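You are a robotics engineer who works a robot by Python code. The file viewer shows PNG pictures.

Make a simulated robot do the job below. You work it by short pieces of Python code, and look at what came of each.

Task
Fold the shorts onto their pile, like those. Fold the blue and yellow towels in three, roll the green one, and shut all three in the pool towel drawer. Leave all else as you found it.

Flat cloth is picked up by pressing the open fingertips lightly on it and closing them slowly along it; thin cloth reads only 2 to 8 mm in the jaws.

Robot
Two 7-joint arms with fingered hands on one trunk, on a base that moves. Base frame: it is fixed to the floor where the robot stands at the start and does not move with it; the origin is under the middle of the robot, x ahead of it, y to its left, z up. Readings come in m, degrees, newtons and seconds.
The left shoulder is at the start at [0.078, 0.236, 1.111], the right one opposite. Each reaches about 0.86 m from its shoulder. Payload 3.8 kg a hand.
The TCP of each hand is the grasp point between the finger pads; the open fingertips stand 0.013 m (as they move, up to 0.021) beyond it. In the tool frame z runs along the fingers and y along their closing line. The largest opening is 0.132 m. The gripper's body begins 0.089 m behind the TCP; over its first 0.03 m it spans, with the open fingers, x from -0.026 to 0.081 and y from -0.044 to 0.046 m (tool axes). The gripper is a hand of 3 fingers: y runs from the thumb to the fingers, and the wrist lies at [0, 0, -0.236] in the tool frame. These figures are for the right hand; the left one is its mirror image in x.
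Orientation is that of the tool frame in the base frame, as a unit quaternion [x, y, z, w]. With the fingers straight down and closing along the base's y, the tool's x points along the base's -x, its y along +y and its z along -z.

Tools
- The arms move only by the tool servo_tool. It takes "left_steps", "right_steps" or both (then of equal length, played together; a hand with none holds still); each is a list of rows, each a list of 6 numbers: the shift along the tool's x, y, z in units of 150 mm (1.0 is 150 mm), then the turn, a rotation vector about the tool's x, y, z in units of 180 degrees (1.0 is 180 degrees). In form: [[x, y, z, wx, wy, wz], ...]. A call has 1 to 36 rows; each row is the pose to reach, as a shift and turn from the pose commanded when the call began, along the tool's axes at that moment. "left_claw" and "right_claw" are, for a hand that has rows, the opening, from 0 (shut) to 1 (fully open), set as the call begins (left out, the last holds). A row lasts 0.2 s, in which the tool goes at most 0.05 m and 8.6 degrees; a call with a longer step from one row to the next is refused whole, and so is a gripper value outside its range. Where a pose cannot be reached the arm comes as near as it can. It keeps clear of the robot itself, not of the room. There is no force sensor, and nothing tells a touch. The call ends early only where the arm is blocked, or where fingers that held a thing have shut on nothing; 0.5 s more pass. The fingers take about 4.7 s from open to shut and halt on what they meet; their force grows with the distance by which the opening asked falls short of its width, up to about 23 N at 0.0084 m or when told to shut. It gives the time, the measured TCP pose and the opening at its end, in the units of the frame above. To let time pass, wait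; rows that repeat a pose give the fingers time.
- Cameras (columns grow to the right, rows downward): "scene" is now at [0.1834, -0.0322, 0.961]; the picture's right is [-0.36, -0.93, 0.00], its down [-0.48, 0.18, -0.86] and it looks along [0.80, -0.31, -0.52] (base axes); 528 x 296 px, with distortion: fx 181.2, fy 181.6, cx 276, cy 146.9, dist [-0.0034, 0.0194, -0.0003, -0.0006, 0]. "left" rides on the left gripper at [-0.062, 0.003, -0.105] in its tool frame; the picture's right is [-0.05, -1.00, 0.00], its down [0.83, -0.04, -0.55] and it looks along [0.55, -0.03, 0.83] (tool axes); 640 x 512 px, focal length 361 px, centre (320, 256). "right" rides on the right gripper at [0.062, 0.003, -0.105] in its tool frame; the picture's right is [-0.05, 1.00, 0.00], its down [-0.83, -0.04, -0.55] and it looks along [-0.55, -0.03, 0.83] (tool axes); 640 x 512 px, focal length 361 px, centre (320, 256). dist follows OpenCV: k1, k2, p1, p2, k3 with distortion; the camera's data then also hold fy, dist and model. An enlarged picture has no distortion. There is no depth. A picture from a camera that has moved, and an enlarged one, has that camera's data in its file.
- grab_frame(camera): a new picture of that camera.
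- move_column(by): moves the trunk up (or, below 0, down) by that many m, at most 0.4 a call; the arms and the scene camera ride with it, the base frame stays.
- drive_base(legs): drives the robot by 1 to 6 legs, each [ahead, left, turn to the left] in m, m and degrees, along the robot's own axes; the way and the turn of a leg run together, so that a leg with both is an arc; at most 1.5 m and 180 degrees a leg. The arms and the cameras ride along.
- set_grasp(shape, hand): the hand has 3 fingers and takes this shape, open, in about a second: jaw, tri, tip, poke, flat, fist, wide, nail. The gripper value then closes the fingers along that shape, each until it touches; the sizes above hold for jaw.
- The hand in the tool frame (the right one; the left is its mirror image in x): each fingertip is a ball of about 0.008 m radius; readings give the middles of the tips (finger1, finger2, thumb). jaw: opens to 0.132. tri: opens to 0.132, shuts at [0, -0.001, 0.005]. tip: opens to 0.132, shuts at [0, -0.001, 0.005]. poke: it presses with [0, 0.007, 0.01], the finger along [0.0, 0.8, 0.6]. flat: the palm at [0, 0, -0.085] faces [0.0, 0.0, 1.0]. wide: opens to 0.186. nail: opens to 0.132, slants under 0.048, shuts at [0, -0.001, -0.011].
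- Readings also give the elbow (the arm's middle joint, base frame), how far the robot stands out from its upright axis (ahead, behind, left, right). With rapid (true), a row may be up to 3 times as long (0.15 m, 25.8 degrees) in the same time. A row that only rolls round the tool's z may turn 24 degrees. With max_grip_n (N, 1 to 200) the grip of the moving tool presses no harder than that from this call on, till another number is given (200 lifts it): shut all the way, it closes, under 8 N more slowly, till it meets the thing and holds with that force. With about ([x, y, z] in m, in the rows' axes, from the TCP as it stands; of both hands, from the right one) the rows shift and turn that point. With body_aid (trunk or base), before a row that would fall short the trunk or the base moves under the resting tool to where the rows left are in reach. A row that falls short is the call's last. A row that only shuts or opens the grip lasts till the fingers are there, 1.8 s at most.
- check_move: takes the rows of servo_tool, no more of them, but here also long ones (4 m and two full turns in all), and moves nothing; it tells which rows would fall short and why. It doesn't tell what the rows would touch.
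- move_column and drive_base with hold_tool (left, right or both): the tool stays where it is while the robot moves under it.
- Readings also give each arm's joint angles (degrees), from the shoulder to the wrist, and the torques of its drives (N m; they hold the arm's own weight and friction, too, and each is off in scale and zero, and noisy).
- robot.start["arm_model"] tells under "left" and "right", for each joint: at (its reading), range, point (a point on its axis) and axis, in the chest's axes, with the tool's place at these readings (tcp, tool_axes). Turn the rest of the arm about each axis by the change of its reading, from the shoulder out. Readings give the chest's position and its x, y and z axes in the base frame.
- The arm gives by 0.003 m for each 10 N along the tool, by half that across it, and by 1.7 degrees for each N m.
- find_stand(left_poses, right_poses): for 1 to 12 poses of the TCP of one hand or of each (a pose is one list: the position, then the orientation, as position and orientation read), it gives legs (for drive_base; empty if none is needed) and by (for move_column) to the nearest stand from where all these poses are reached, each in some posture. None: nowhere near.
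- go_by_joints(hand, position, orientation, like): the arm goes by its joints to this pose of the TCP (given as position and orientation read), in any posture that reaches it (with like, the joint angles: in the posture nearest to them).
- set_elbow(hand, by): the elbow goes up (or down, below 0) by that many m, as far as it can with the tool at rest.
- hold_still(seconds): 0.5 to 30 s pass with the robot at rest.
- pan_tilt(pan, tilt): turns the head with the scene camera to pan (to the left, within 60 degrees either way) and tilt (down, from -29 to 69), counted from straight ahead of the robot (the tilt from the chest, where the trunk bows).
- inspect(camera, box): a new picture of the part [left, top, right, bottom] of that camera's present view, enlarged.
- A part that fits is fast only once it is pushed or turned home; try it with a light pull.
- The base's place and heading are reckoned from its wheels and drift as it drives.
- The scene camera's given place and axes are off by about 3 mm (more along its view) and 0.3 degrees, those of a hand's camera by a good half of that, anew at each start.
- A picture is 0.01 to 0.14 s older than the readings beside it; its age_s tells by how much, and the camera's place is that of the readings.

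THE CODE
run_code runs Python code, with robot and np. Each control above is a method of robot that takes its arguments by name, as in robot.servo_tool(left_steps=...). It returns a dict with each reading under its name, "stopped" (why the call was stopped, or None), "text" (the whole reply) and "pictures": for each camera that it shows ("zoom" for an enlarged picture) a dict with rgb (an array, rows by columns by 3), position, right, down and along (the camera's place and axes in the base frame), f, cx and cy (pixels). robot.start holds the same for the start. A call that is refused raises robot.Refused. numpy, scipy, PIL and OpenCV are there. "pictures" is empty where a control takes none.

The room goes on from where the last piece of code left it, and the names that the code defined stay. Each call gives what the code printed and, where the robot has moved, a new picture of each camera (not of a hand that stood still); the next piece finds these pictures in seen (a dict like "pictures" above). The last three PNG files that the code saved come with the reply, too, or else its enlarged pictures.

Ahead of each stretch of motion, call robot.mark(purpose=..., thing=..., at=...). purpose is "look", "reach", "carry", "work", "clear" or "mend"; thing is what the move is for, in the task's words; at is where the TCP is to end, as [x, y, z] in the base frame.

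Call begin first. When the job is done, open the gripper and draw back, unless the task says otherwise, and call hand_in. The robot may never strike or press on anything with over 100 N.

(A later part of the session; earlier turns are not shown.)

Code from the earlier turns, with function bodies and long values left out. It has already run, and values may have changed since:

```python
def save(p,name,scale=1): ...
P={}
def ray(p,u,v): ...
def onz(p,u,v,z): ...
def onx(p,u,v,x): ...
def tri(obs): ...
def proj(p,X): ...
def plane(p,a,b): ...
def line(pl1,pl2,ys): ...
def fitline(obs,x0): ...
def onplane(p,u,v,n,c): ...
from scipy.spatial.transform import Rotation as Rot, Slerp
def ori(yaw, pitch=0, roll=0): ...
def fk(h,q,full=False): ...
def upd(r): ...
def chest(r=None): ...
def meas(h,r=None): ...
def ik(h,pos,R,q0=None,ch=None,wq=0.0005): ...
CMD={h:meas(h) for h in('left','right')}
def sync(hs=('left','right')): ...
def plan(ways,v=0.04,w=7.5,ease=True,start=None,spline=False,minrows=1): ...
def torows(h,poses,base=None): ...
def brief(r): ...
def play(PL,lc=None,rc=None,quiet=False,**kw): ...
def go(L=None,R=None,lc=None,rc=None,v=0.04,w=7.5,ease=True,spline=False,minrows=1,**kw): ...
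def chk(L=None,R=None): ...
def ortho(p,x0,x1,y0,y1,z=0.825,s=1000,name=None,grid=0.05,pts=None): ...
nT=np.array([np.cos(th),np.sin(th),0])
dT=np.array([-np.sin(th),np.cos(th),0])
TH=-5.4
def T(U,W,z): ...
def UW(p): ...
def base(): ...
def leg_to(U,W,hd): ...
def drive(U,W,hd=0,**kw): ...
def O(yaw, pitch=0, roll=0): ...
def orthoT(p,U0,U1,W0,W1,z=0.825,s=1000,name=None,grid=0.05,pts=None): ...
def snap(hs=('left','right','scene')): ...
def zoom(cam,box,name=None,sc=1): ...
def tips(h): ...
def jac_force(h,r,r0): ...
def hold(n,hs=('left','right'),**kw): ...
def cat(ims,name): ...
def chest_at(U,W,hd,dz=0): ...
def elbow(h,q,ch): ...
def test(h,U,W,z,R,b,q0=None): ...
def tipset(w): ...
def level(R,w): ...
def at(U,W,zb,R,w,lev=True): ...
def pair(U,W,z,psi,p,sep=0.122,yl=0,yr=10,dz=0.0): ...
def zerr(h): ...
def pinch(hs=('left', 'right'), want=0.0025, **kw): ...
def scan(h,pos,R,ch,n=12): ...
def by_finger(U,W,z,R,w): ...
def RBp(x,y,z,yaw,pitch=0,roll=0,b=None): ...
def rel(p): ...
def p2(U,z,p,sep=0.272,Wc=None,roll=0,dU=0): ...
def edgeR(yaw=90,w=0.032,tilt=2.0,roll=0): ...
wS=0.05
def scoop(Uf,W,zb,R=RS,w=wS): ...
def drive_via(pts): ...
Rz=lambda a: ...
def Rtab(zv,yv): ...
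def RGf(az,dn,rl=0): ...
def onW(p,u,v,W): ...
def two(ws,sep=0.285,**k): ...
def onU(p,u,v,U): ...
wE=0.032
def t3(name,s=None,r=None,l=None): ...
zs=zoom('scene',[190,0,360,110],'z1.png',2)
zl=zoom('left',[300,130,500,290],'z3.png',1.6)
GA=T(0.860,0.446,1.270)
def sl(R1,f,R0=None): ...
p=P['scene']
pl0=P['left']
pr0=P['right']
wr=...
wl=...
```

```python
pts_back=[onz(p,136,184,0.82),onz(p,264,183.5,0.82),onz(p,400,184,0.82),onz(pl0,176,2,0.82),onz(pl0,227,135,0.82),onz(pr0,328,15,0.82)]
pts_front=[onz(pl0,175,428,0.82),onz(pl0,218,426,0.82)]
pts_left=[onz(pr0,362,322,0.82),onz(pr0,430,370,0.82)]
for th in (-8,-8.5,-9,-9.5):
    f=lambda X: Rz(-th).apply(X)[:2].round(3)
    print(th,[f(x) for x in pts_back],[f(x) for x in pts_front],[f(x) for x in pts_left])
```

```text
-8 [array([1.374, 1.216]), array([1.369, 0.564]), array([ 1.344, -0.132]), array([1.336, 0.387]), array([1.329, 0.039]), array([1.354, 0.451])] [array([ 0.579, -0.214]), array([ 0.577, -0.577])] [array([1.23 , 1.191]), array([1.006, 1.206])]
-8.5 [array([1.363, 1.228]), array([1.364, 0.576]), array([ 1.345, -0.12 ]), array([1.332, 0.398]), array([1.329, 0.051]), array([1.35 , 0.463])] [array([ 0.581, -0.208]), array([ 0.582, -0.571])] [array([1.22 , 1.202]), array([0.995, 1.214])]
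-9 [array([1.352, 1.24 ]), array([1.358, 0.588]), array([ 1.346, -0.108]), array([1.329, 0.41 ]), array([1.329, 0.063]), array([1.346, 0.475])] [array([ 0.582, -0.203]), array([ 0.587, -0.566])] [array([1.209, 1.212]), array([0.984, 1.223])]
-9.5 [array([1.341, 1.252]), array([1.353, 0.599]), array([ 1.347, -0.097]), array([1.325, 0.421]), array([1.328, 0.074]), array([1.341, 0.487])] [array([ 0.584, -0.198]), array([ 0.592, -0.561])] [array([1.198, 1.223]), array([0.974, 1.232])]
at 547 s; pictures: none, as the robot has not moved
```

```python
def setframe(th,dU,dW):
    global TH,nT,dT,OFFV
    TH=th; nT=Rz(th).apply([1,0,0]); dT=Rz(th).apply([0,1,0]); OFFV=-(nT*dU+dT*dW)
def T(U,W,z): return nT*U+dT*W+np.array([0,0,z])+OFFV
def UW(p):
    p=np.array(p,float); q=p[:2]-OFFV[:2]; return np.array([q@nT[:2],q@dT[:2]]+list(p[2:]))
def orthoT(p,U0,U1,W0,W1,z=0.825,s=1000,name=None,grid=0.05,pts=None):
    R_=Rz(-TH); q=dict(p)
    for k in('right','down','along'): q[k]=R_.apply(np.array(p[k]))
    q['position']=UW(p['position'])
    return ortho(q,U0,U1,W0,W1,z,s,name,grid,pts)
setframe(-8.7,0.032,-0.052)
b=base(); print(UW(b[:2]),b[2]-TH,UW(CMD['right'][0]),UW(CMD['left'][0]))
wr=[(T(0.92,0.30,1.32),O(65,42)),(T(0.895,0.30,1.24),O(45,30)),(T(0.835,0.40,1.10),O(32,15)),(T(0.765,0.53,0.99),O(30,5)),(T(0.715,0.615,0.94),O(30,3))]
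wl=[(T(0.75,0.74,1.19),sl(O(90,20),0.25)),(T(0.74,0.80,1.16),sl(O(90,20),0.5)),(T(0.73,0.85,1.11),sl(O(90,20),0.75)),(T(0.72,0.87,1.05),O(90,15)),(T(0.70,0.87,0.99),O(90,8))]
r=chk(wl,wr)
if 'every row' in r['text']:
    robot.mark(purpose="work",thing="lay out the green towel's corners",at=[float(x) for x in wr[-1][0]])
    go(wl,wr,v=0.032,spline=True)
    upd(robot.pan_tilt(pan=0,tilt=20))
    snap(); save(P['scene'],'s.png',2)
```

```text
[0.2613 0.4663] 4.499999999999999 [0.8846 0.4479 1.345 ] [0.7527 0.6507 1.22  ]
every row is in reach
left fingertips at the last pose, as now bent (base frame): [[0.772, 0.827, 0.981], [0.768, 0.803, 0.981], [0.832, 0.805, 0.991]]
right fingertips at the last pose, as now bent (base frame): [[0.763, 0.558, 0.934], [0.785, 0.565, 0.936], [0.78, 0.546, 0.936]]
t 551.9 
 l p[0.7996, 0.8104, 0.9901] err(mm)[-0.2  0.1  0.1] 0.2deg w 0.0455 q[99, 100, -62, 112, -78, 88, 34] elb[0.53 0.99 1.19]
 r p[0.7752, 0.5562, 0.9399] err(mm)[-0.8  0.2 -0.1] 0.3deg w 0.0000 q[124, 22, -77, 81, -82, 90, 150] elb[0.69 0.27 1.17]
 base [0.3051, 0.4776, -4.2] chest [0.3417, 0.4737, 1.1032] stopped: None
at 553 s; pictures: scene, right, left, s.png
```

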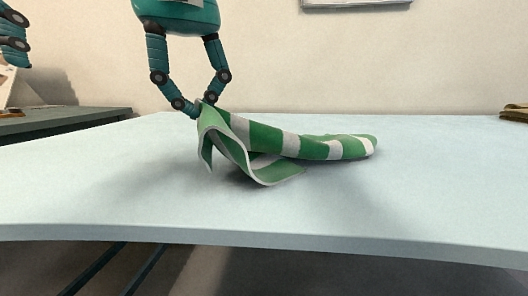

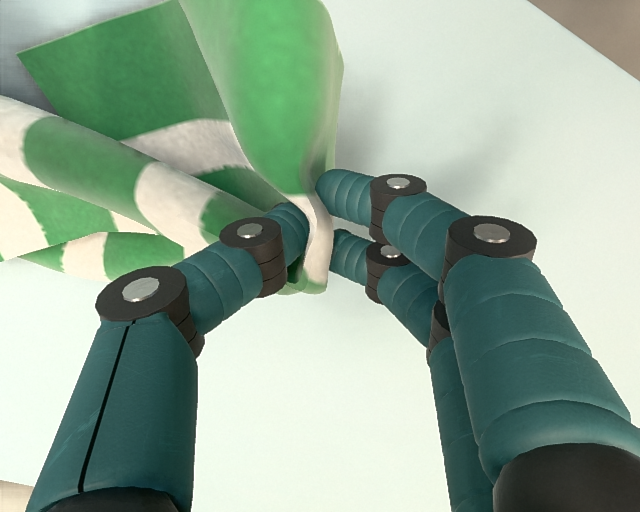

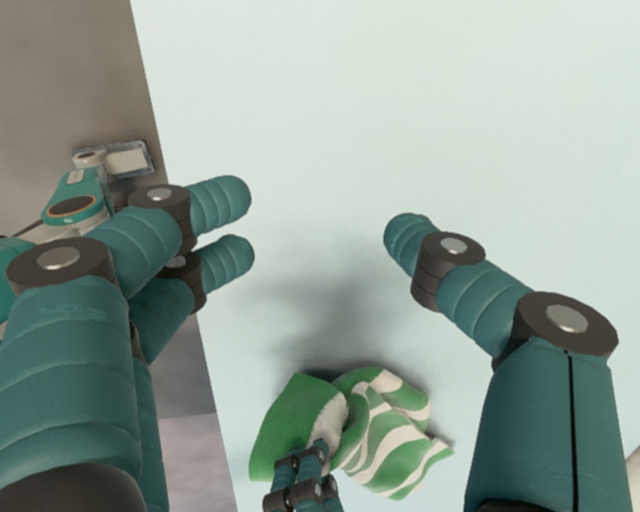

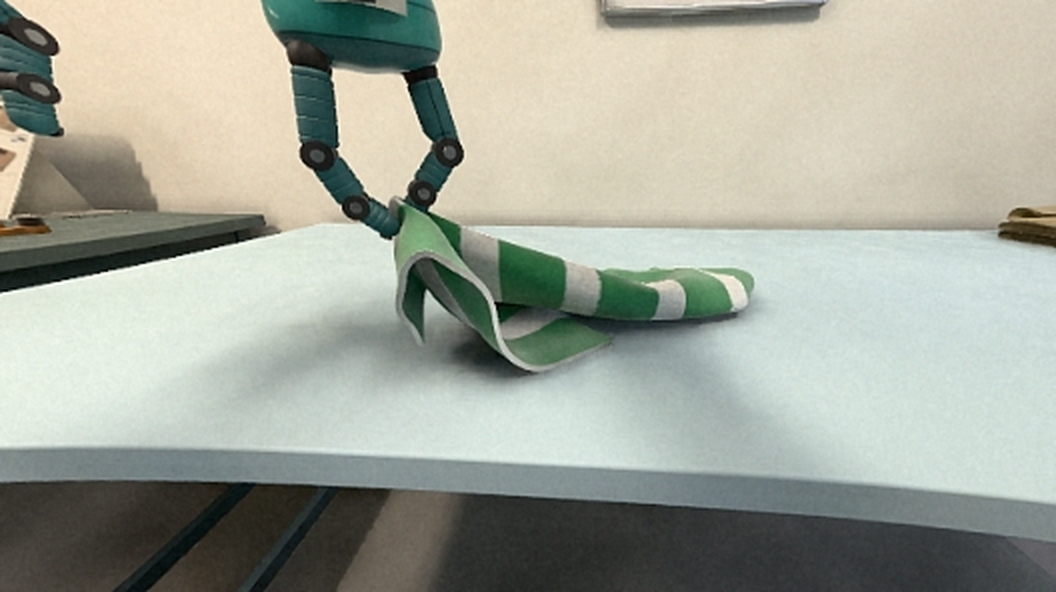

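```python
X,e=tri([(P['scene'],305.5,170),(P['right'],17,53)]); print('B',UW(X),e)
X,e=tri([(P['scene'],211,171.5),(P['left'],296,372)]); print('A',UW(X),e)
X,e=tri([(P['scene'],268,186),(P['right'],180,0)]); print('hem',UW(X),e)
print('edge',[UW(onz(P['left'],u,v,0.82)).round(3) for u,v in [(132,2),(160,150),(235,505)]],[UW(onz(P['scene'],u,v,0.82)).round(3) for u,v in [(10,224.5),(264,231.5),(500,250)]])
zoom('scene',[175,95,335,195],'z1.png',2); zoom('left',[230,340,470,512],'z2.png',1.5)
```

```text
B [0.7524 0.4507 0.8266] [0.0006041483390979405, 0.0006041483390979735]
A [0.7089 0.6065 0.8387] [0.0007129659527376314, 0.0007129659527374336]
hem [0.6925 0.5165 0.8248] [0.0051326341566558555, 0.005132634156655816]
edge [array([0.607, 0.932, 0.82 ]), array([0.607, 0.843, 0.82 ]), array([0.617, 0.269, 0.82 ])] [array([0.608, 0.792, 0.82 ]), array([0.612, 0.506, 0.82 ]), array([0.612, 0.276, 0.82 ])]
at 553 s; pictures: z1.png, z2.png
```

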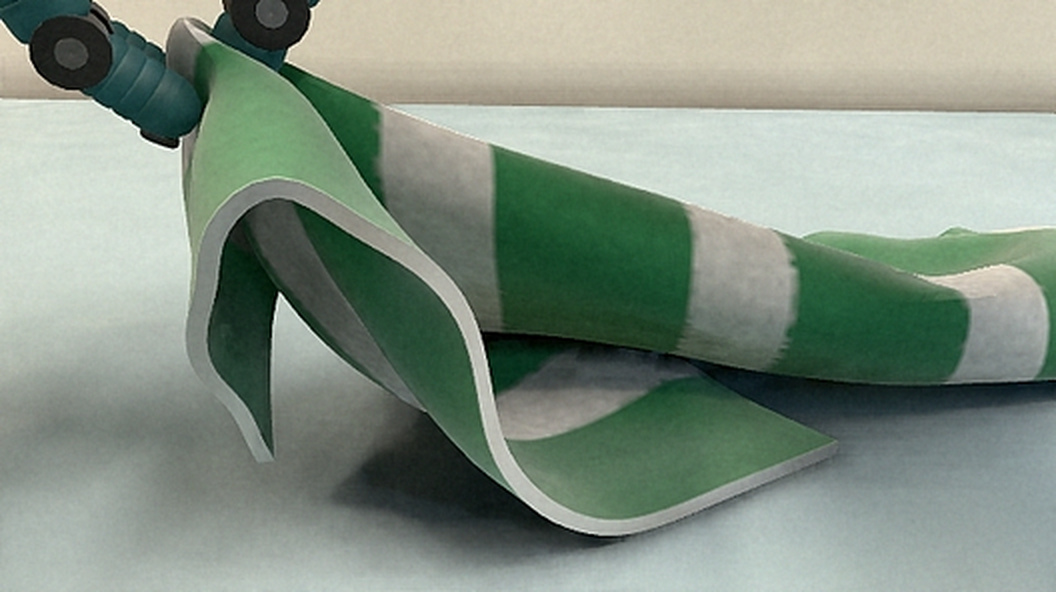

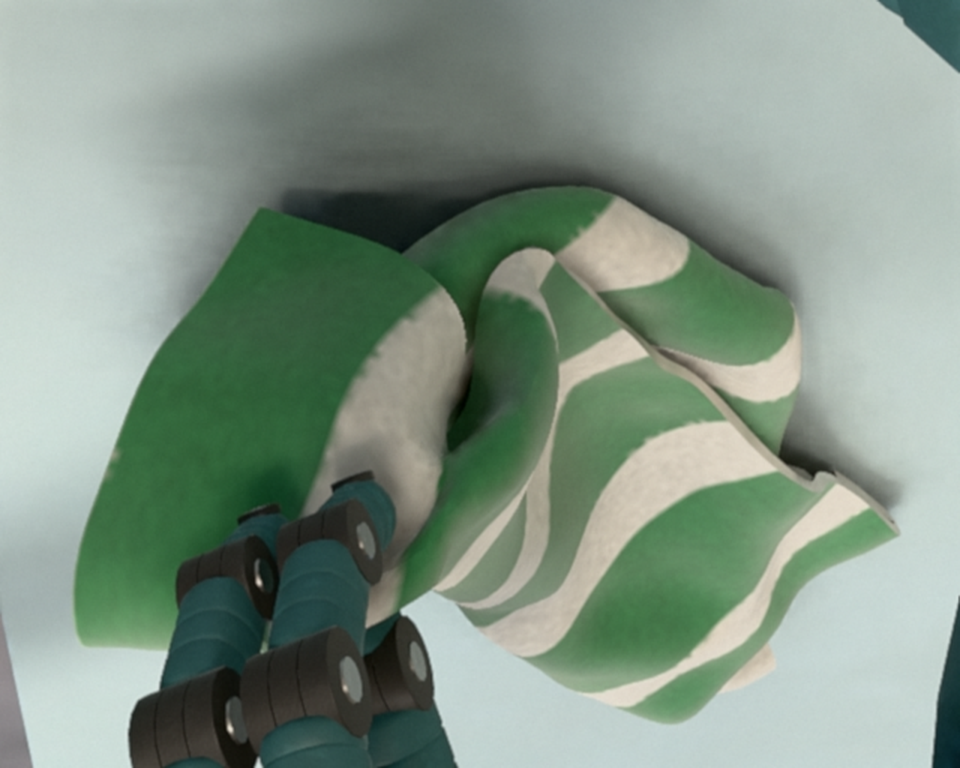

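```python
def lean(az,ang):  # tilt so that a down-pointing tool leans toward table azimuth az
    a=np.radians(az+TH); return Rot.from_rotvec(np.radians(ang)*np.array([np.sin(a),-np.cos(a),0]))
R1=lean(108,48)*O(30,3); print(R1.apply([0,0,1]))
p1=(T(0.715,0.63,0.925),R1)
r=chk(R=p1)
if 'every row' in r['text']:
    robot.mark(purpose="work",thing="lay out the green towel's corners",at=[float(x) for x in p1[0]])
    go(R=p1,w=6)
    snap(); zoom('scene',[165,95,335,200],'z1.png',2)
```

```text
[-0.0691  0.7297 -0.6802]
every row is in reach
right fingertips at the last pose, as now bent (base frame): [[0.764, 0.576, 0.923], [0.787, 0.581, 0.928], [0.781, 0.568, 0.915]]
t 555.7 
 l p[0.7996, 0.8104, 0.9904] err(mm)[-0.2  0.1  0.4] 0.2deg w 0.0455 q[99, 100, -62, 112, -78, 88, 34] elb[0.53 0.99 1.19]
 r p[0.7781, 0.5706, 0.9252] err(mm)[-0.2 -0.2  0.2] 0.3deg w 0.0000 q[95, 40, -60, 97, -78, 56, 135] elb[0.67 0.13 1.05]
 base [0.3051, 0.4776, -4.2] chest [0.3417, 0.4736, 1.1031] stopped: None
at 556 s; pictures: scene, right, z1.png
```

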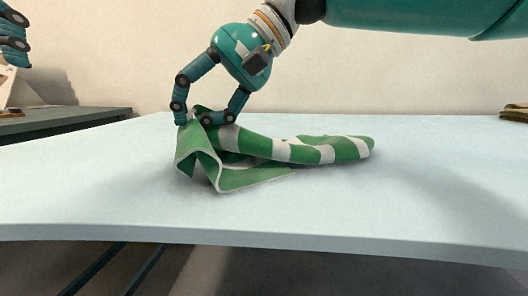

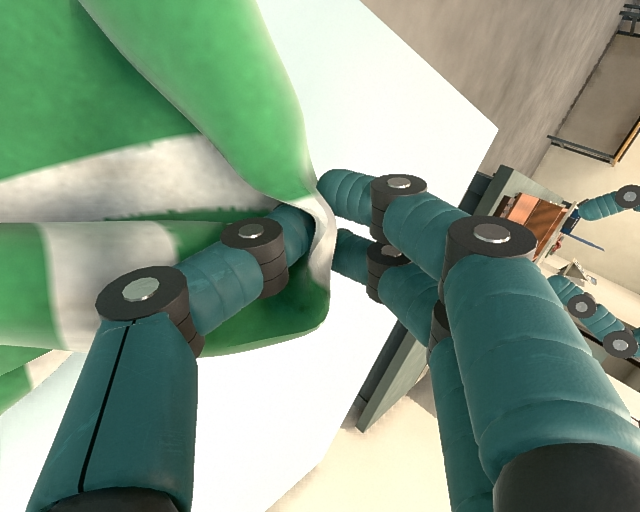

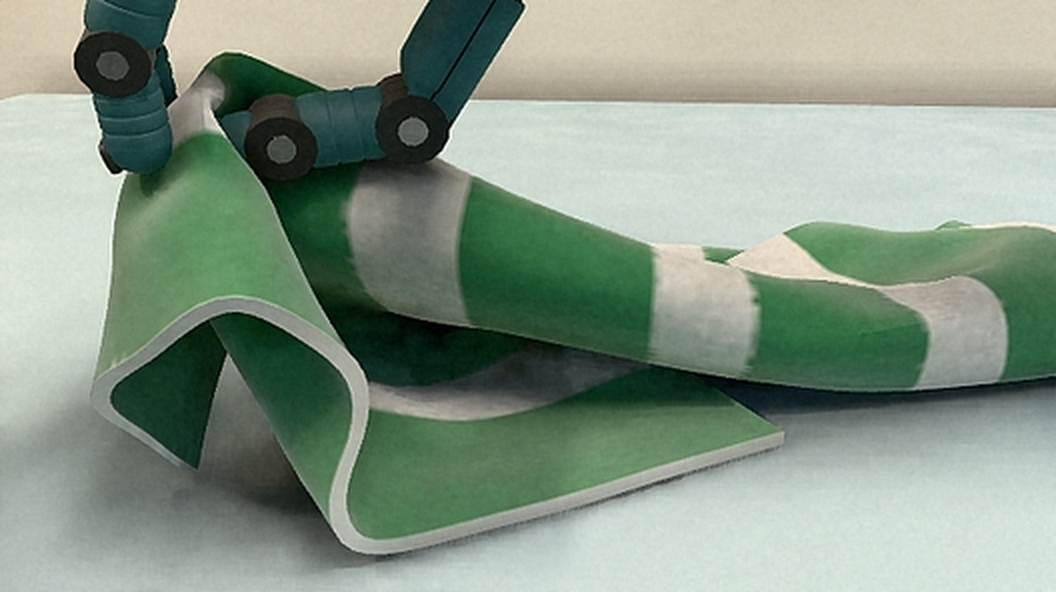

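```python
Bp=UW(onz(P['scene'],*(165+85+(783/2-264)*(187/528),147.5+(435/2-148)*(187/528)),0.825)); print(Bp)
z=zoom('scene',[165,95,335,200]); 
B0=UW(onz(z,783/2,433/2,0.826)); B1=UW(onz(z,560/2,493/2,0.826)); B2=UW(onz(z,690/2,372/2,0.826)); print(B0,B1,B2)
es=(B1-B0)[:2]; es/=np.linalg.norm(es); el=np.array([es[1],-es[0]]); yawB=90+np.degrees(np.arctan2(el[1],el[0])); print(es,el,yawB)
c=B0[:2]+0.024*es+0.015*el
RB=edgeR(yawB,wE); hov=at(c[0],c[1],0.875,RB,wE,False)
ws=[(T(0.72,0.61,0.975),lean(108,35)*O(35,3)),(T(0.745,0.54,0.97),lean(108,12)*O(80,3)),hov]
r=chk(R=ws)
if 'every row' in r['text']:
    robot.mark(purpose="clear",thing="fold of the green towel",at=[float(x) for x in ws[0][0]])
    hold(3,hs=('right',),rc=wE/0.132,quiet=True)
    robot.mark(purpose="reach",thing="corner of the green towel",at=[float(x) for x in hov[0]])
    go(R=ws,spline=True,v=0.035,w=8)
    snap(); save(P['scene'],'s.png',2)
    orthoT(P['right'],0.68,0.88,0.38,0.58,z=0.826,s=3500,grid=0.02,pts=list(tips('right')),name='o.png')
```

```text
[0.7449 0.4698 0.825 ]
[0.7438 0.4695 0.826 ] [0.7031 0.5322 0.826 ] [0.7872 0.5014 0.826 ]
[-0.5445  0.8388] [0.8388 0.5445] 122.98885802546747
every row is in reach
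right fingertips at the last pose, as now bent (base frame): [[0.785, 0.423, 0.883], [0.775, 0.445, 0.883], [0.795, 0.44, 0.885]]
t 561.1 
 l p[0.7996, 0.8103, 0.9904] err(mm)[-0.2 -0.   0.4] 0.2deg w 0.0455 q[99, 100, -62, 112, -78, 88, 34] elb[0.53 0.99 1.19]
 r p[0.785, 0.4362, 0.8887] err(mm)[-1.3  0.3  0.3] 0.1deg w 0.0336 q[109, 40, -72, 96, -89, 91, 52] elb[0.68 0.15 1.12]
 base [0.3051, 0.4776, -4.2] chest [0.3417, 0.4736, 1.1031] stopped: None
at 561 s; pictures: scene, right, s.png, o.png
```

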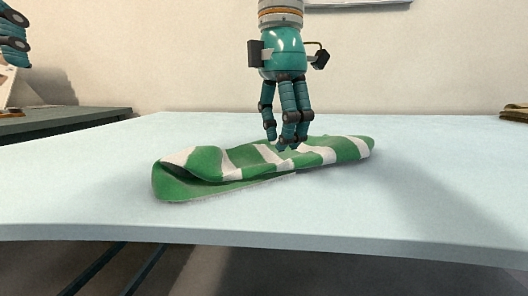

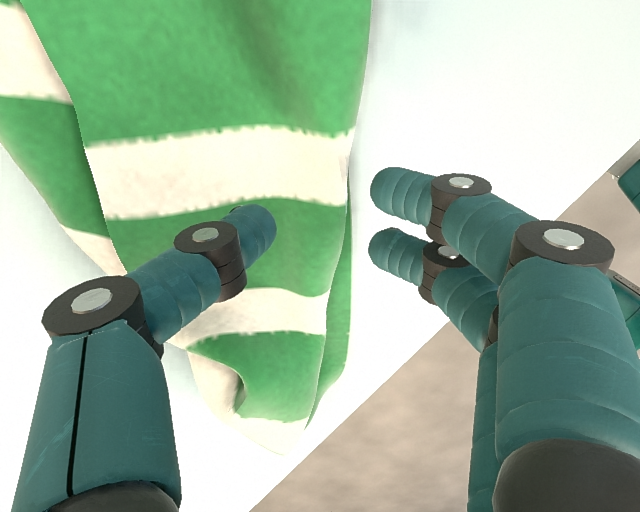

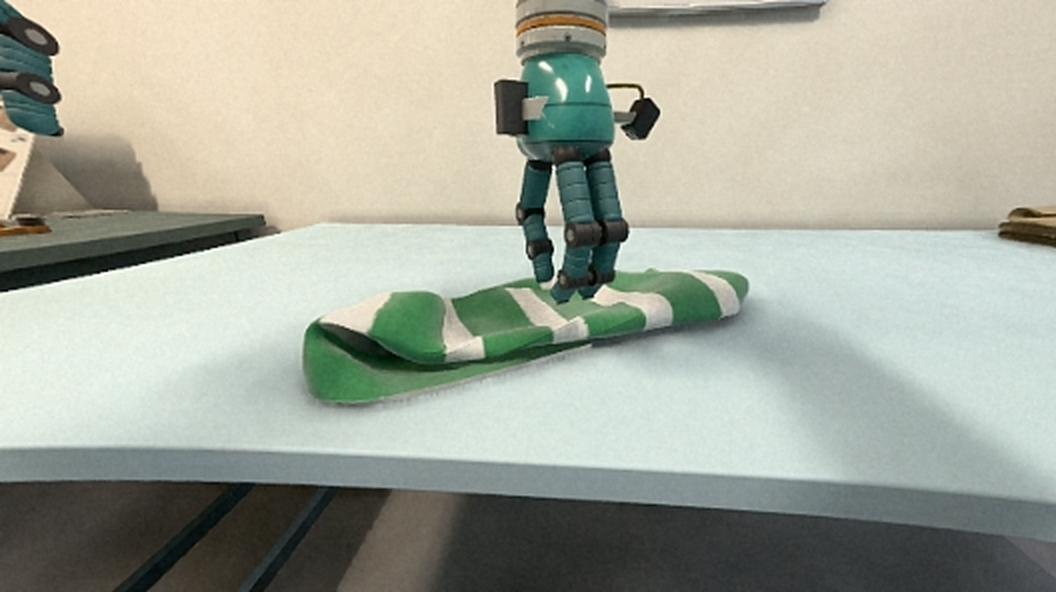

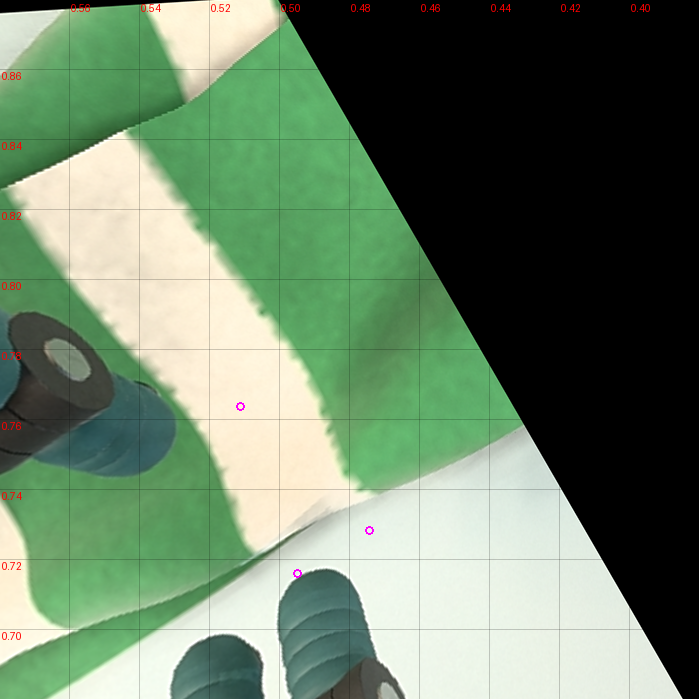

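```python
zl=zoom('left',[190,300,470,512],'z2.png',1.6)
zs=zoom('scene',[140,110,390,215],'z1.png',2)
orthoT(P['left'],0.60,1.15,0.10,0.80,z=0.83,s=1400,name='o.png')
```

```text
at 561 s; pictures: z2.png, z1.png, o.png
```

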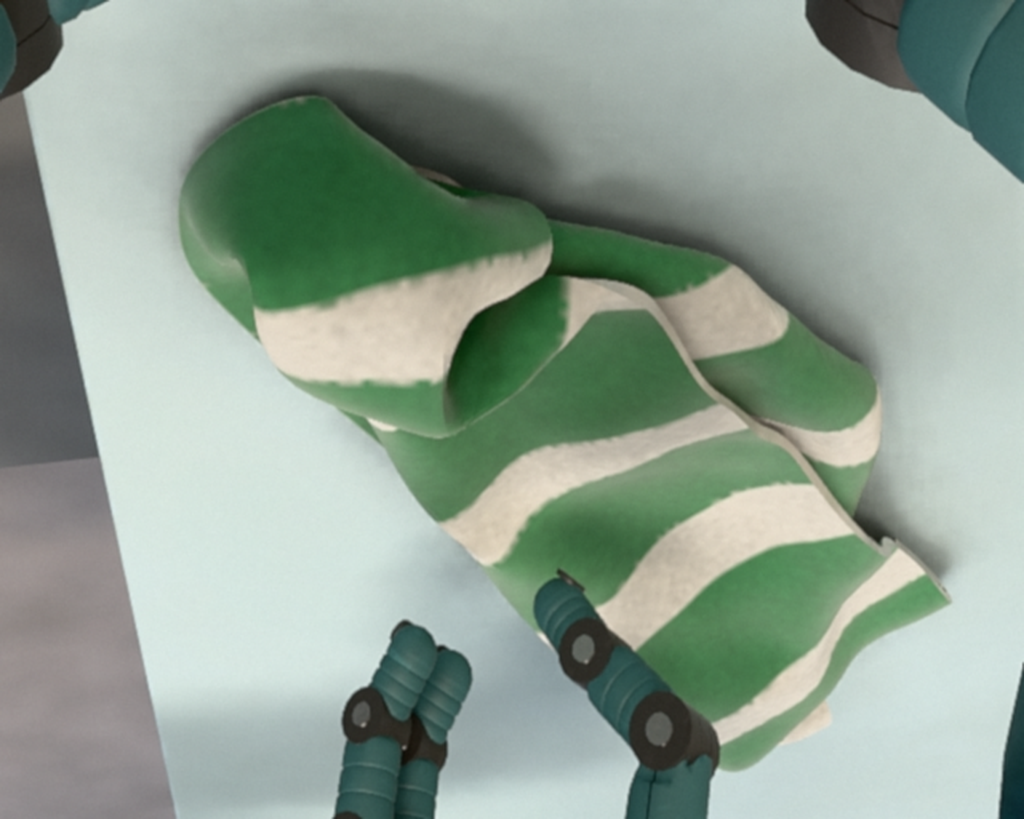

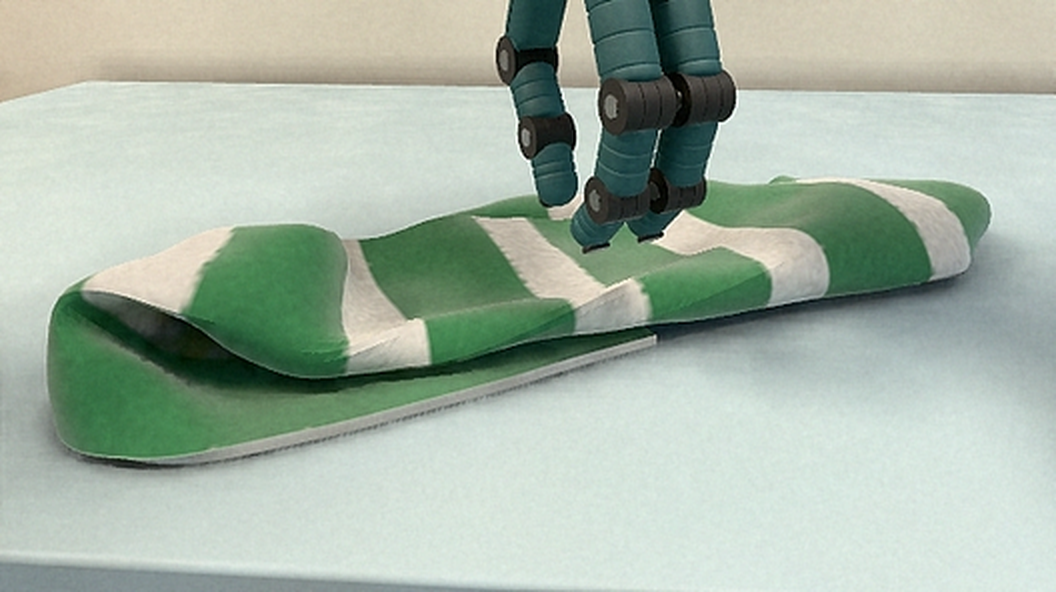

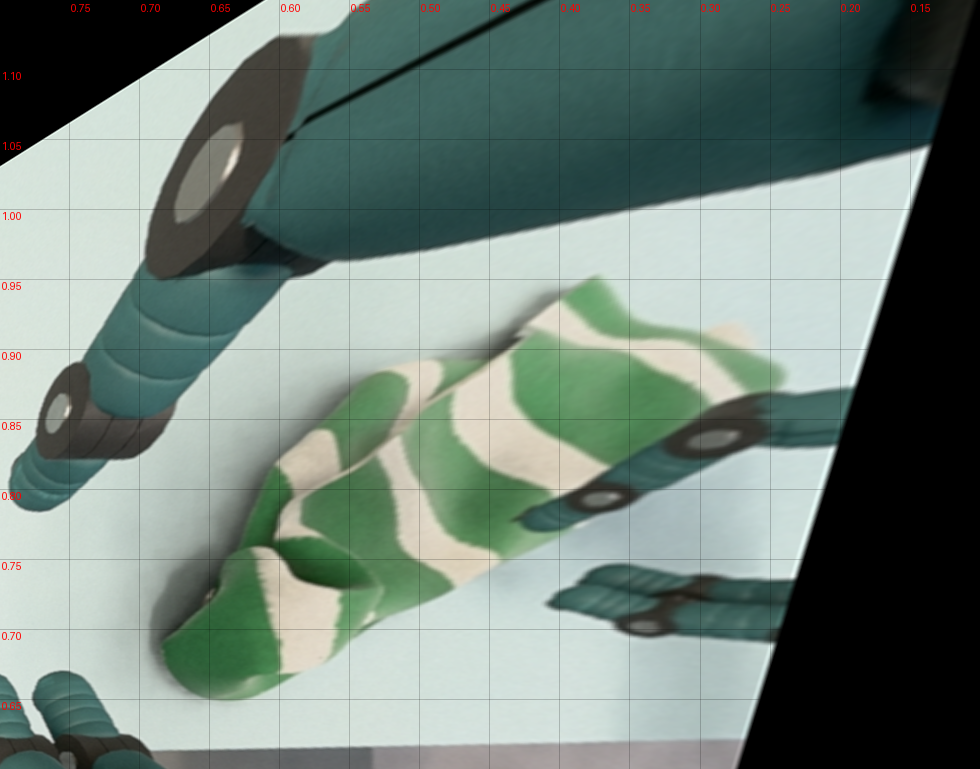

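```python
B0=UW(onz(zs,655/2,336/2,0.826)); B1=UW(onz(zs,300/2,428/2,0.826)); print(B0,B1)
es=(B1-B0)[:2]; es/=np.linalg.norm(es); el=np.array([es[1],-es[0]]); yawB=90+np.degrees(np.arctan2(el[1],el[0])); print(es,el,yawB)
RB=edgeR(yawB,wE)
def PB(a,zb,s=0.024): c=B0[:2]+s*es+a*el; return at(c[0],c[1],zb,RB,wE,False)
ws=[PB(-0.03,0.865),PB(-0.036,0.832),PB(-0.02,0.829),PB(0.022,0.829)]
print([UW(w[0]).round(3) for w in ws])
robot.mark(purpose="mend",thing="fold lying over the green towel's corner",at=[float(x) for x in ws[-1][0]])
go(R=ws,v=0.016,spline=True)
snap(); zoom('scene',[220,120,350,195],'z1.png',2)
orthoT(P['right'],0.68,0.88,0.38,0.58,z=0.826,s=3500,grid=0.02,pts=list(tips('right')),name='o.png')
```

```text
[0.7437 0.4695 0.826 ] [0.6683 0.5894 0.826 ]
[-0.5317  0.8469] [0.8469 0.5317] 122.12177500909795
[array([0.705, 0.474, 0.878]), array([0.7  , 0.471, 0.845]), array([0.714, 0.479, 0.842]), array([0.75 , 0.502, 0.842])]
t 563.5 
 l p[0.7996, 0.8102, 0.9903] err(mm)[-0.2 -0.1  0.3] 0.2deg w 0.0455 q[99, 100, -62, 112, -78, 88, 34] elb[0.53 0.99 1.19]
 r p[0.792, 0.439, 0.8431] err(mm)[-1.   0.4  0.7] 0.3deg w 0.0322 q[106, 38, -75, 94, -93, 87, 52] elb[0.68 0.16 1.1 ]
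 base [0.3051, 0.4776, -4.2] chest [0.3414, 0.4738, 1.1043] stopped: None
at 564 s; pictures: scene, right, z1.png, o.png
```

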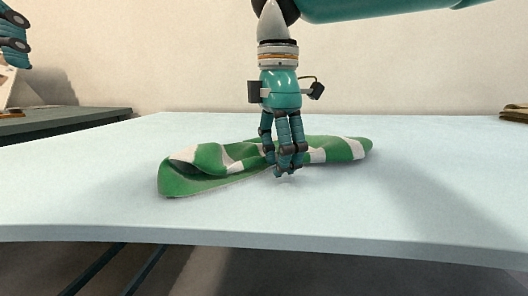

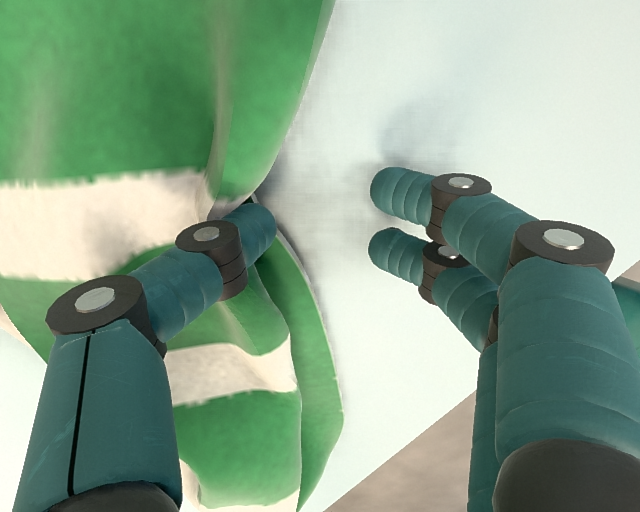

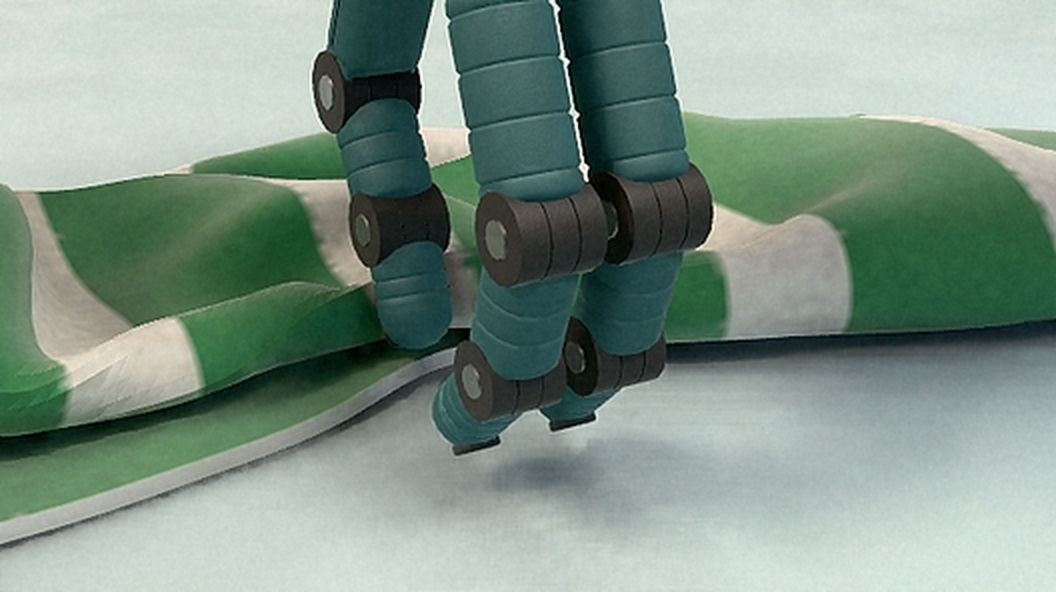

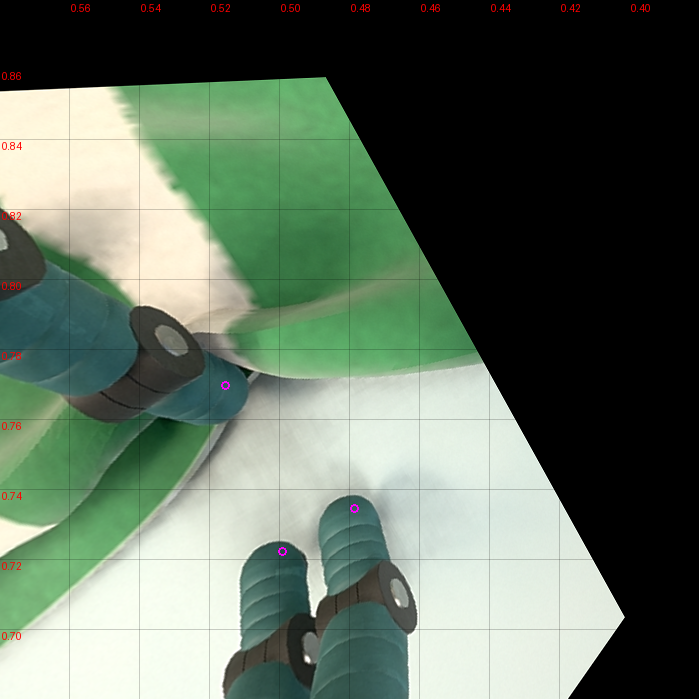

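```python
Rf=O(98,10)
g=by_finger(0.760,0.452,0.823+0.008,Rf,wS)
ws=[PB(0.0,0.845),by_finger(0.752,0.462,0.868,O(108,6),wS),by_finger(0.757,0.453,0.855,Rf,wS),g]
robot.mark(purpose="mend",thing="fold lying over the green towel's corner",at=[float(x) for x in g[0]])
go(R=ws,rc=wS/0.132,v=0.02,spline=True,quiet=True); print(zerr('right'))
hold(1,hs=('right',),rc=0)
ws=[(T(0.80,0.45,0.885),Rf),(T(0.85,0.44,0.905),O(98,8)),(T(0.895,0.435,0.89),O(98,5))]
go(R=ws,v=0.025,spline=True,quiet=True)
snap(); save(P['scene'],'s.png',2); zoom('left',[190,300,470,512],'z2.png',1.6)
```

```text
-0.00019562241844128803
t 568.6 
 l p[0.7996, 0.8103, 0.9903] err(mm)[-0.2 -0.   0.3] 0.2deg w 0.0455 q[99, 100, -62, 112, -78, 88, 34] elb[0.53 0.99 1.19]
 r p[0.8268, 0.3877, 0.8423] err(mm)[-0.7 -0.2  0.5] 0.5deg w 0.0000 q[104, 45, -76, 99, -102, 84, 75] elb[0.67 0.12 1.1 ]
 base [0.3051, 0.4776, -4.2] chest [0.3414, 0.4737, 1.1043] stopped: None
at 571 s; pictures: scene, right, s.png, z2.png
```

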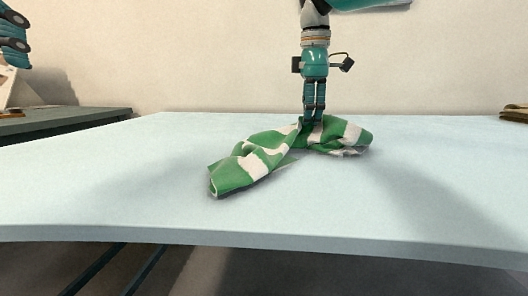

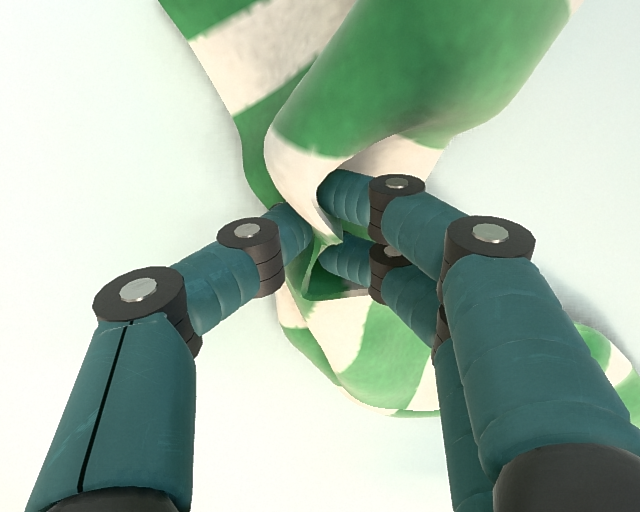

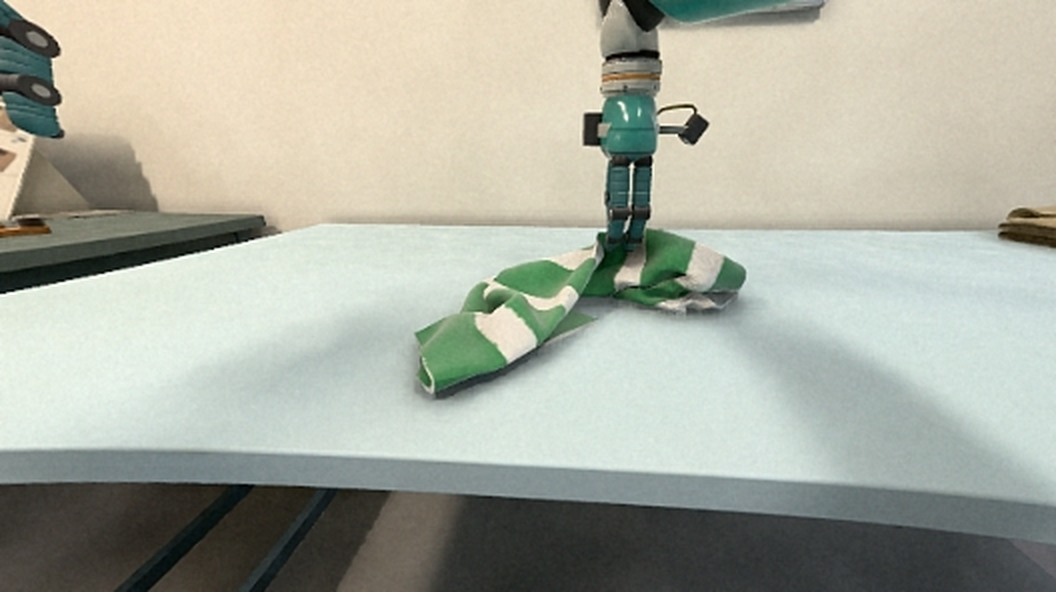

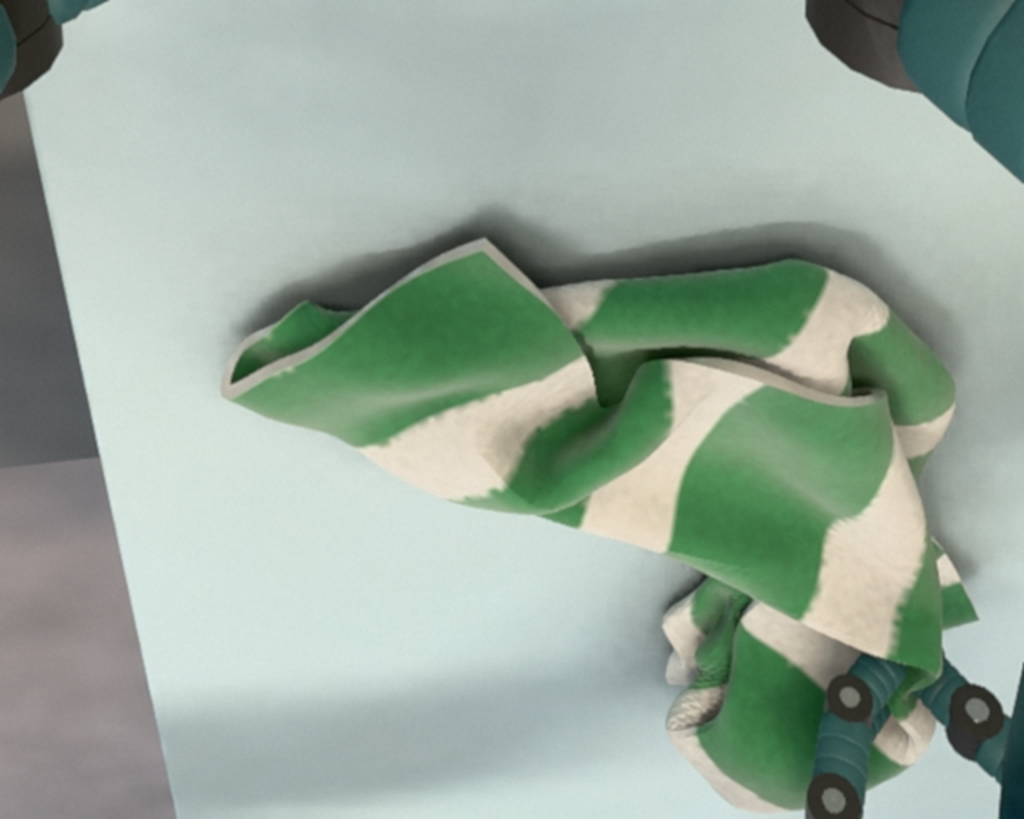

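```python
zl=zoom('left',[190,300,470,512]); zs=zoom('scene',[190,125,320,205],'z1.png',2)
X,e=tri([(P['scene'],207.5,166.5),(zl,486/1.6,240/1.6)]); print('A',UW(X),e)
X,e=tri([(P['scene'],217,195),(zl,225/1.6,392/1.6)]); print('hemfold',UW(X),e)
print('B',UW(onz(P['scene'],298,160,0.826)))
```

```text
A [0.7382 0.6264 0.8335] [0.0009281167124156252, 0.0009281167124154751]
hemfold [0.6571 0.5742 0.8365] [0.00266702220773608, 0.0026670222077362564]
B [0.7985 0.4629 0.826 ]
at 571 s; pictures: z1.png
```

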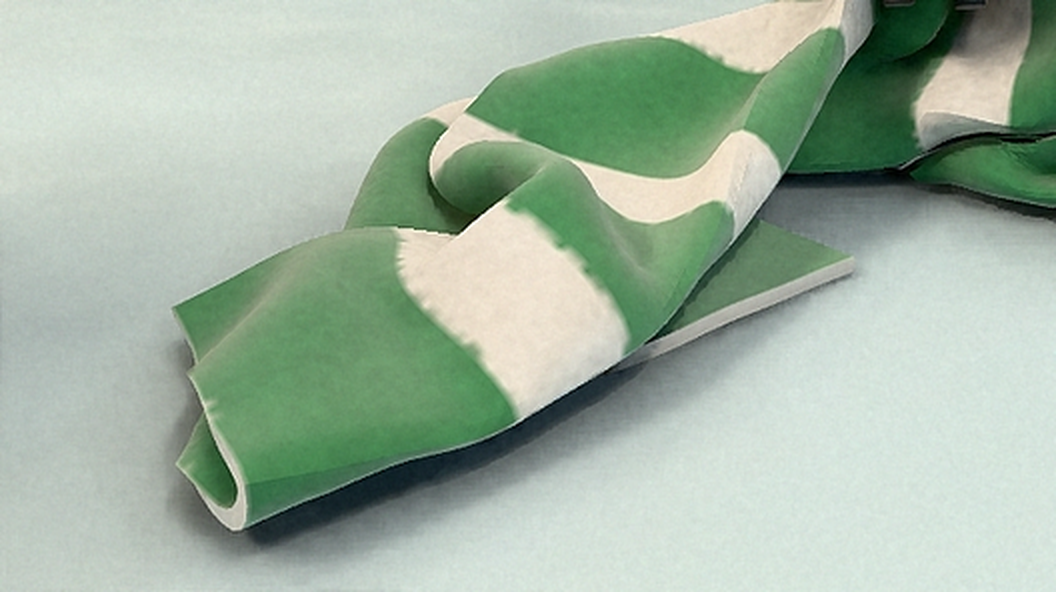

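```python
robot.mark(purpose="clear",thing="fold of the green towel",at=[float(x) for x in T(0.925,0.45,0.865)])
Lm=(T(0.72,0.76,0.95),O(60,4))
go([Lm],[(T(0.925,0.45,0.862),O(98,5))],lc=wE/0.132,v=0.04,quiet=True)
hold(3,hs=('right',),rc=wE/0.132,quiet=True)
RA=edgeR(25,wE); RB=edgeR(135,wE)
hl=at(0.728,0.612,0.885,RA,wE,False); hr=at(0.80,0.488,0.885,RB,wE,False)
wl=[(T(0.725,0.70,0.93),O(42,2)),(T(0.727,0.66,0.915),O(32,0)),hl]; wr=[(T(0.925,0.45,0.91),O(100,5)),(T(0.87,0.46,0.925),O(115,2)),hr]
r=chk(wl,wr)
if 'every row' in r['text']:
    robot.mark(purpose="reach",thing="corners of the green towel",at=[float(x) for x in hl[0]])
    go(wl,wr,spline=True,v=0.03)
    snap(); save(P['scene'],'s.png',2)
    a=orthoT(P['left'],0.64,0.90,0.42,0.70,z=0.834,s=2400,grid=0.02,pts=list(tips('left')))
    b=orthoT(P['right'],0.64,0.90,0.38,0.66,z=0.826,s=2400,grid=0.02,pts=list(tips('right')))
    cat([a,b],'o.png')
```

```text
every row is in reach
left fingertips at the last pose, as now bent (base frame): [[0.793, 0.577, 0.892], [0.77, 0.571, 0.893], [0.795, 0.527, 0.895]]
right fingertips at the last pose, as now bent (base frame): [[0.828, 0.394, 0.893], [0.814, 0.413, 0.892], [0.86, 0.433, 0.895]]
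t 576.7 
 l p[0.7888, 0.5506, 0.8989] err(mm)[ 0.4 -0.5  0.5] 0.3deg w 0.0319 q[102, 56, -67, 108, -88, 92, 5] elb[0.7  0.84 1.12]
 r p[0.8397, 0.4171, 0.8983] err(mm)[-1.1 -0.5 -0.1] 0.1deg w 0.0319 q[109, 38, -71, 84, -90, 92, 29] elb[0.68 0.16 1.12]
 base [0.3051, 0.4776, -4.2] chest [0.341, 0.4738, 1.1056] stopped: None
at 577 s; pictures: scene, right, left, s.png, o.png
```

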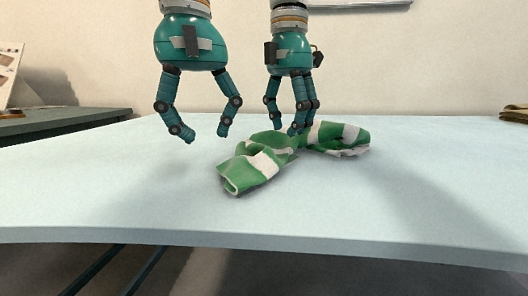

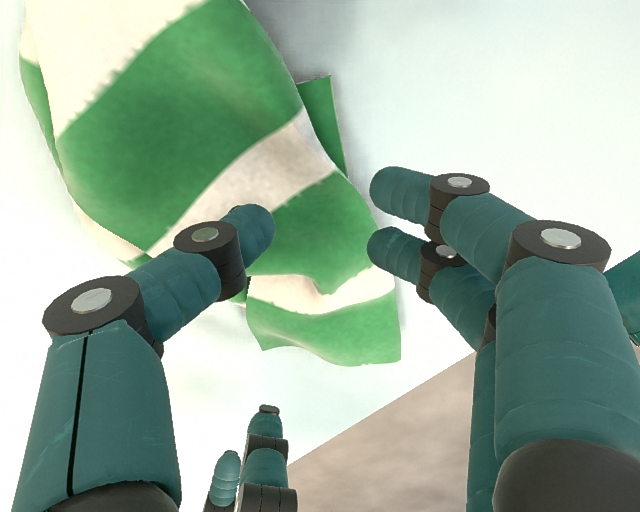

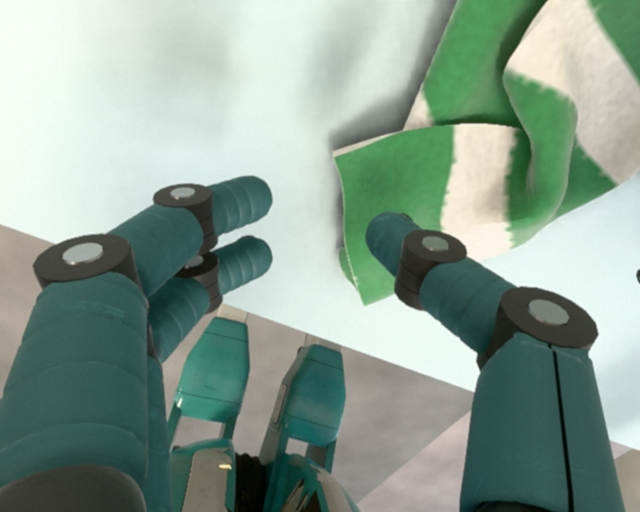

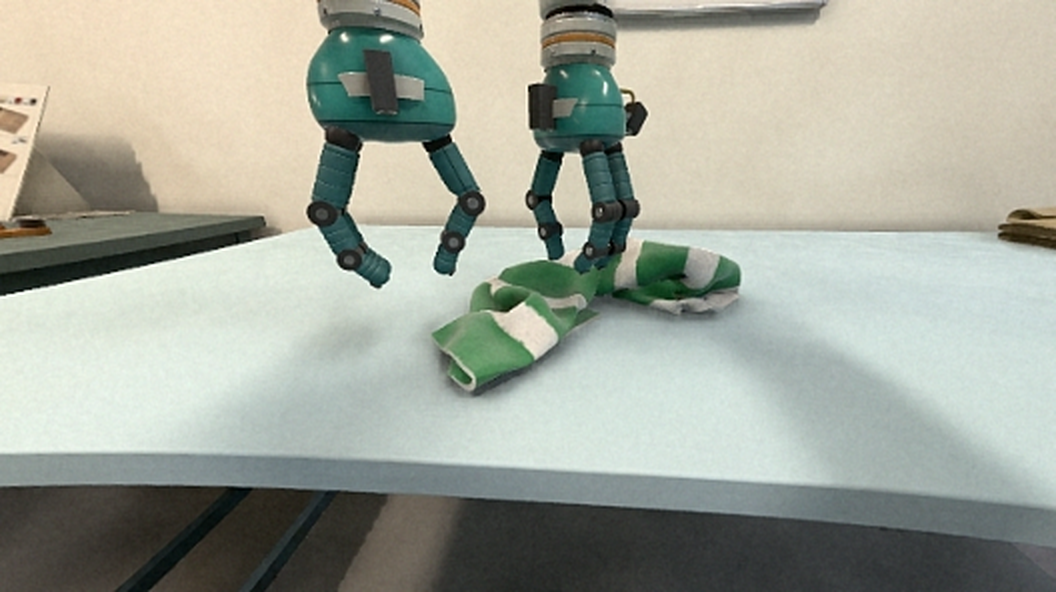

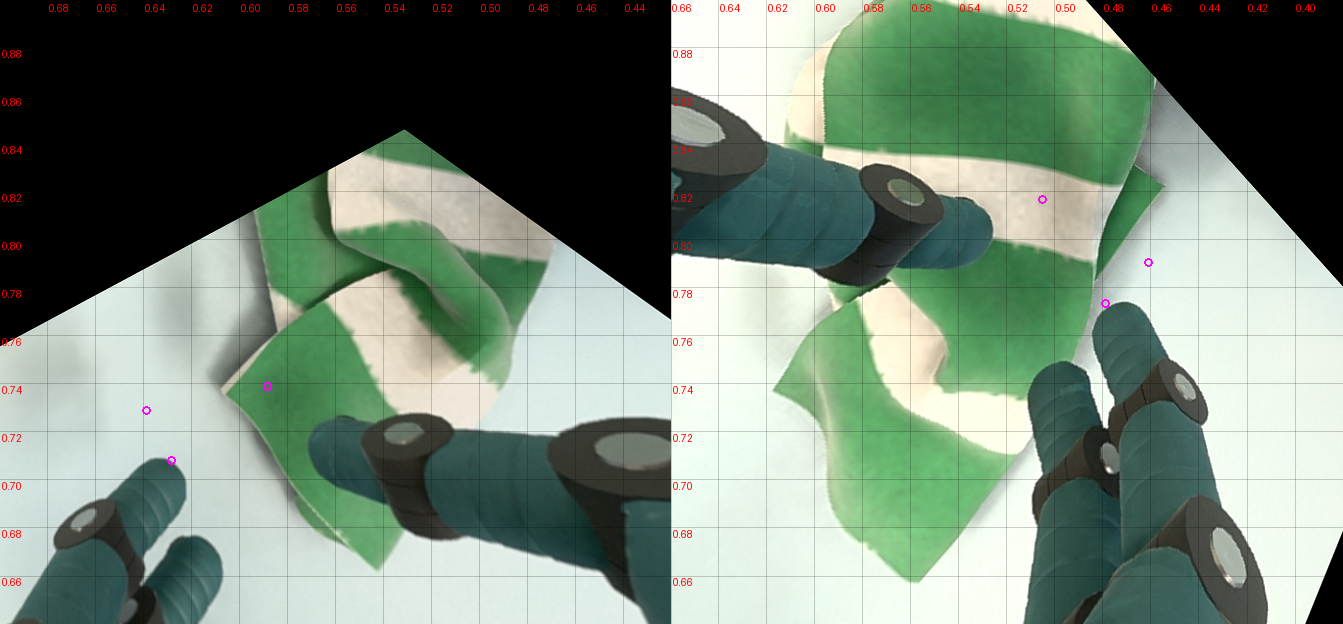

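```python
RA=edgeR(31,wE,tilt=14); t_=RA.apply(tipset(wE)); print(t_.round(3))
esA=np.array([-0.857,-0.515]); elA=np.array([0.515,-0.857]); A0=np.array([0.737,0.607])
cf=A0+0.021*esA-0.011*elA
g=by_finger(cf[0],cf[1],0.8195+0.008,RA,wE); print(UW(g[0]))
h1=(g[0]+[0,0,0.03],RA)
pr=(T(0.78,0.40,0.95),O(125,5))
robot.mark(purpose="reach",thing="corner of the green towel",at=[float(x) for x in g[0]])
go([h1,g],[(T(0.79,0.44,0.93),O(130,3)),pr],v=0.025,spline=True,quiet=True); print(zerr('left'))
snap(('left',)); save(P['left'],'l0.png')
hold(1,hs=('left',),lc=0)
snap(); zoom('left',[200,100,440,340],'z2.png')
```

```text
[[-0.02   0.016 -0.01 ]
 [ 0.003  0.025 -0.01 ]
 [ 0.01  -0.023  0.002]]
[0.7248 0.5865 0.8378]
-9.084046515783761e-06
t 580.5 
 l p[0.7814, 0.526, 0.8383] err(mm)[-0.  -0.4  0.5] 0.2deg w 0.0000 q[93, 58, -68, 115, -99, 76, 13] elb[0.69 0.86 1.08]
 r p[0.807, 0.3338, 0.9498] err(mm)[-0.8  0.1 -0.2] 0.2deg w 0.0319 q[110, 56, -68, 103, -87, 94, 41] elb[0.65 0.07 1.15]
 base [0.3051, 0.4776, -4.2] chest [0.3411, 0.4739, 1.105] stopped: None
at 581 s; pictures: scene, right, left, l0.png, z2.png
```

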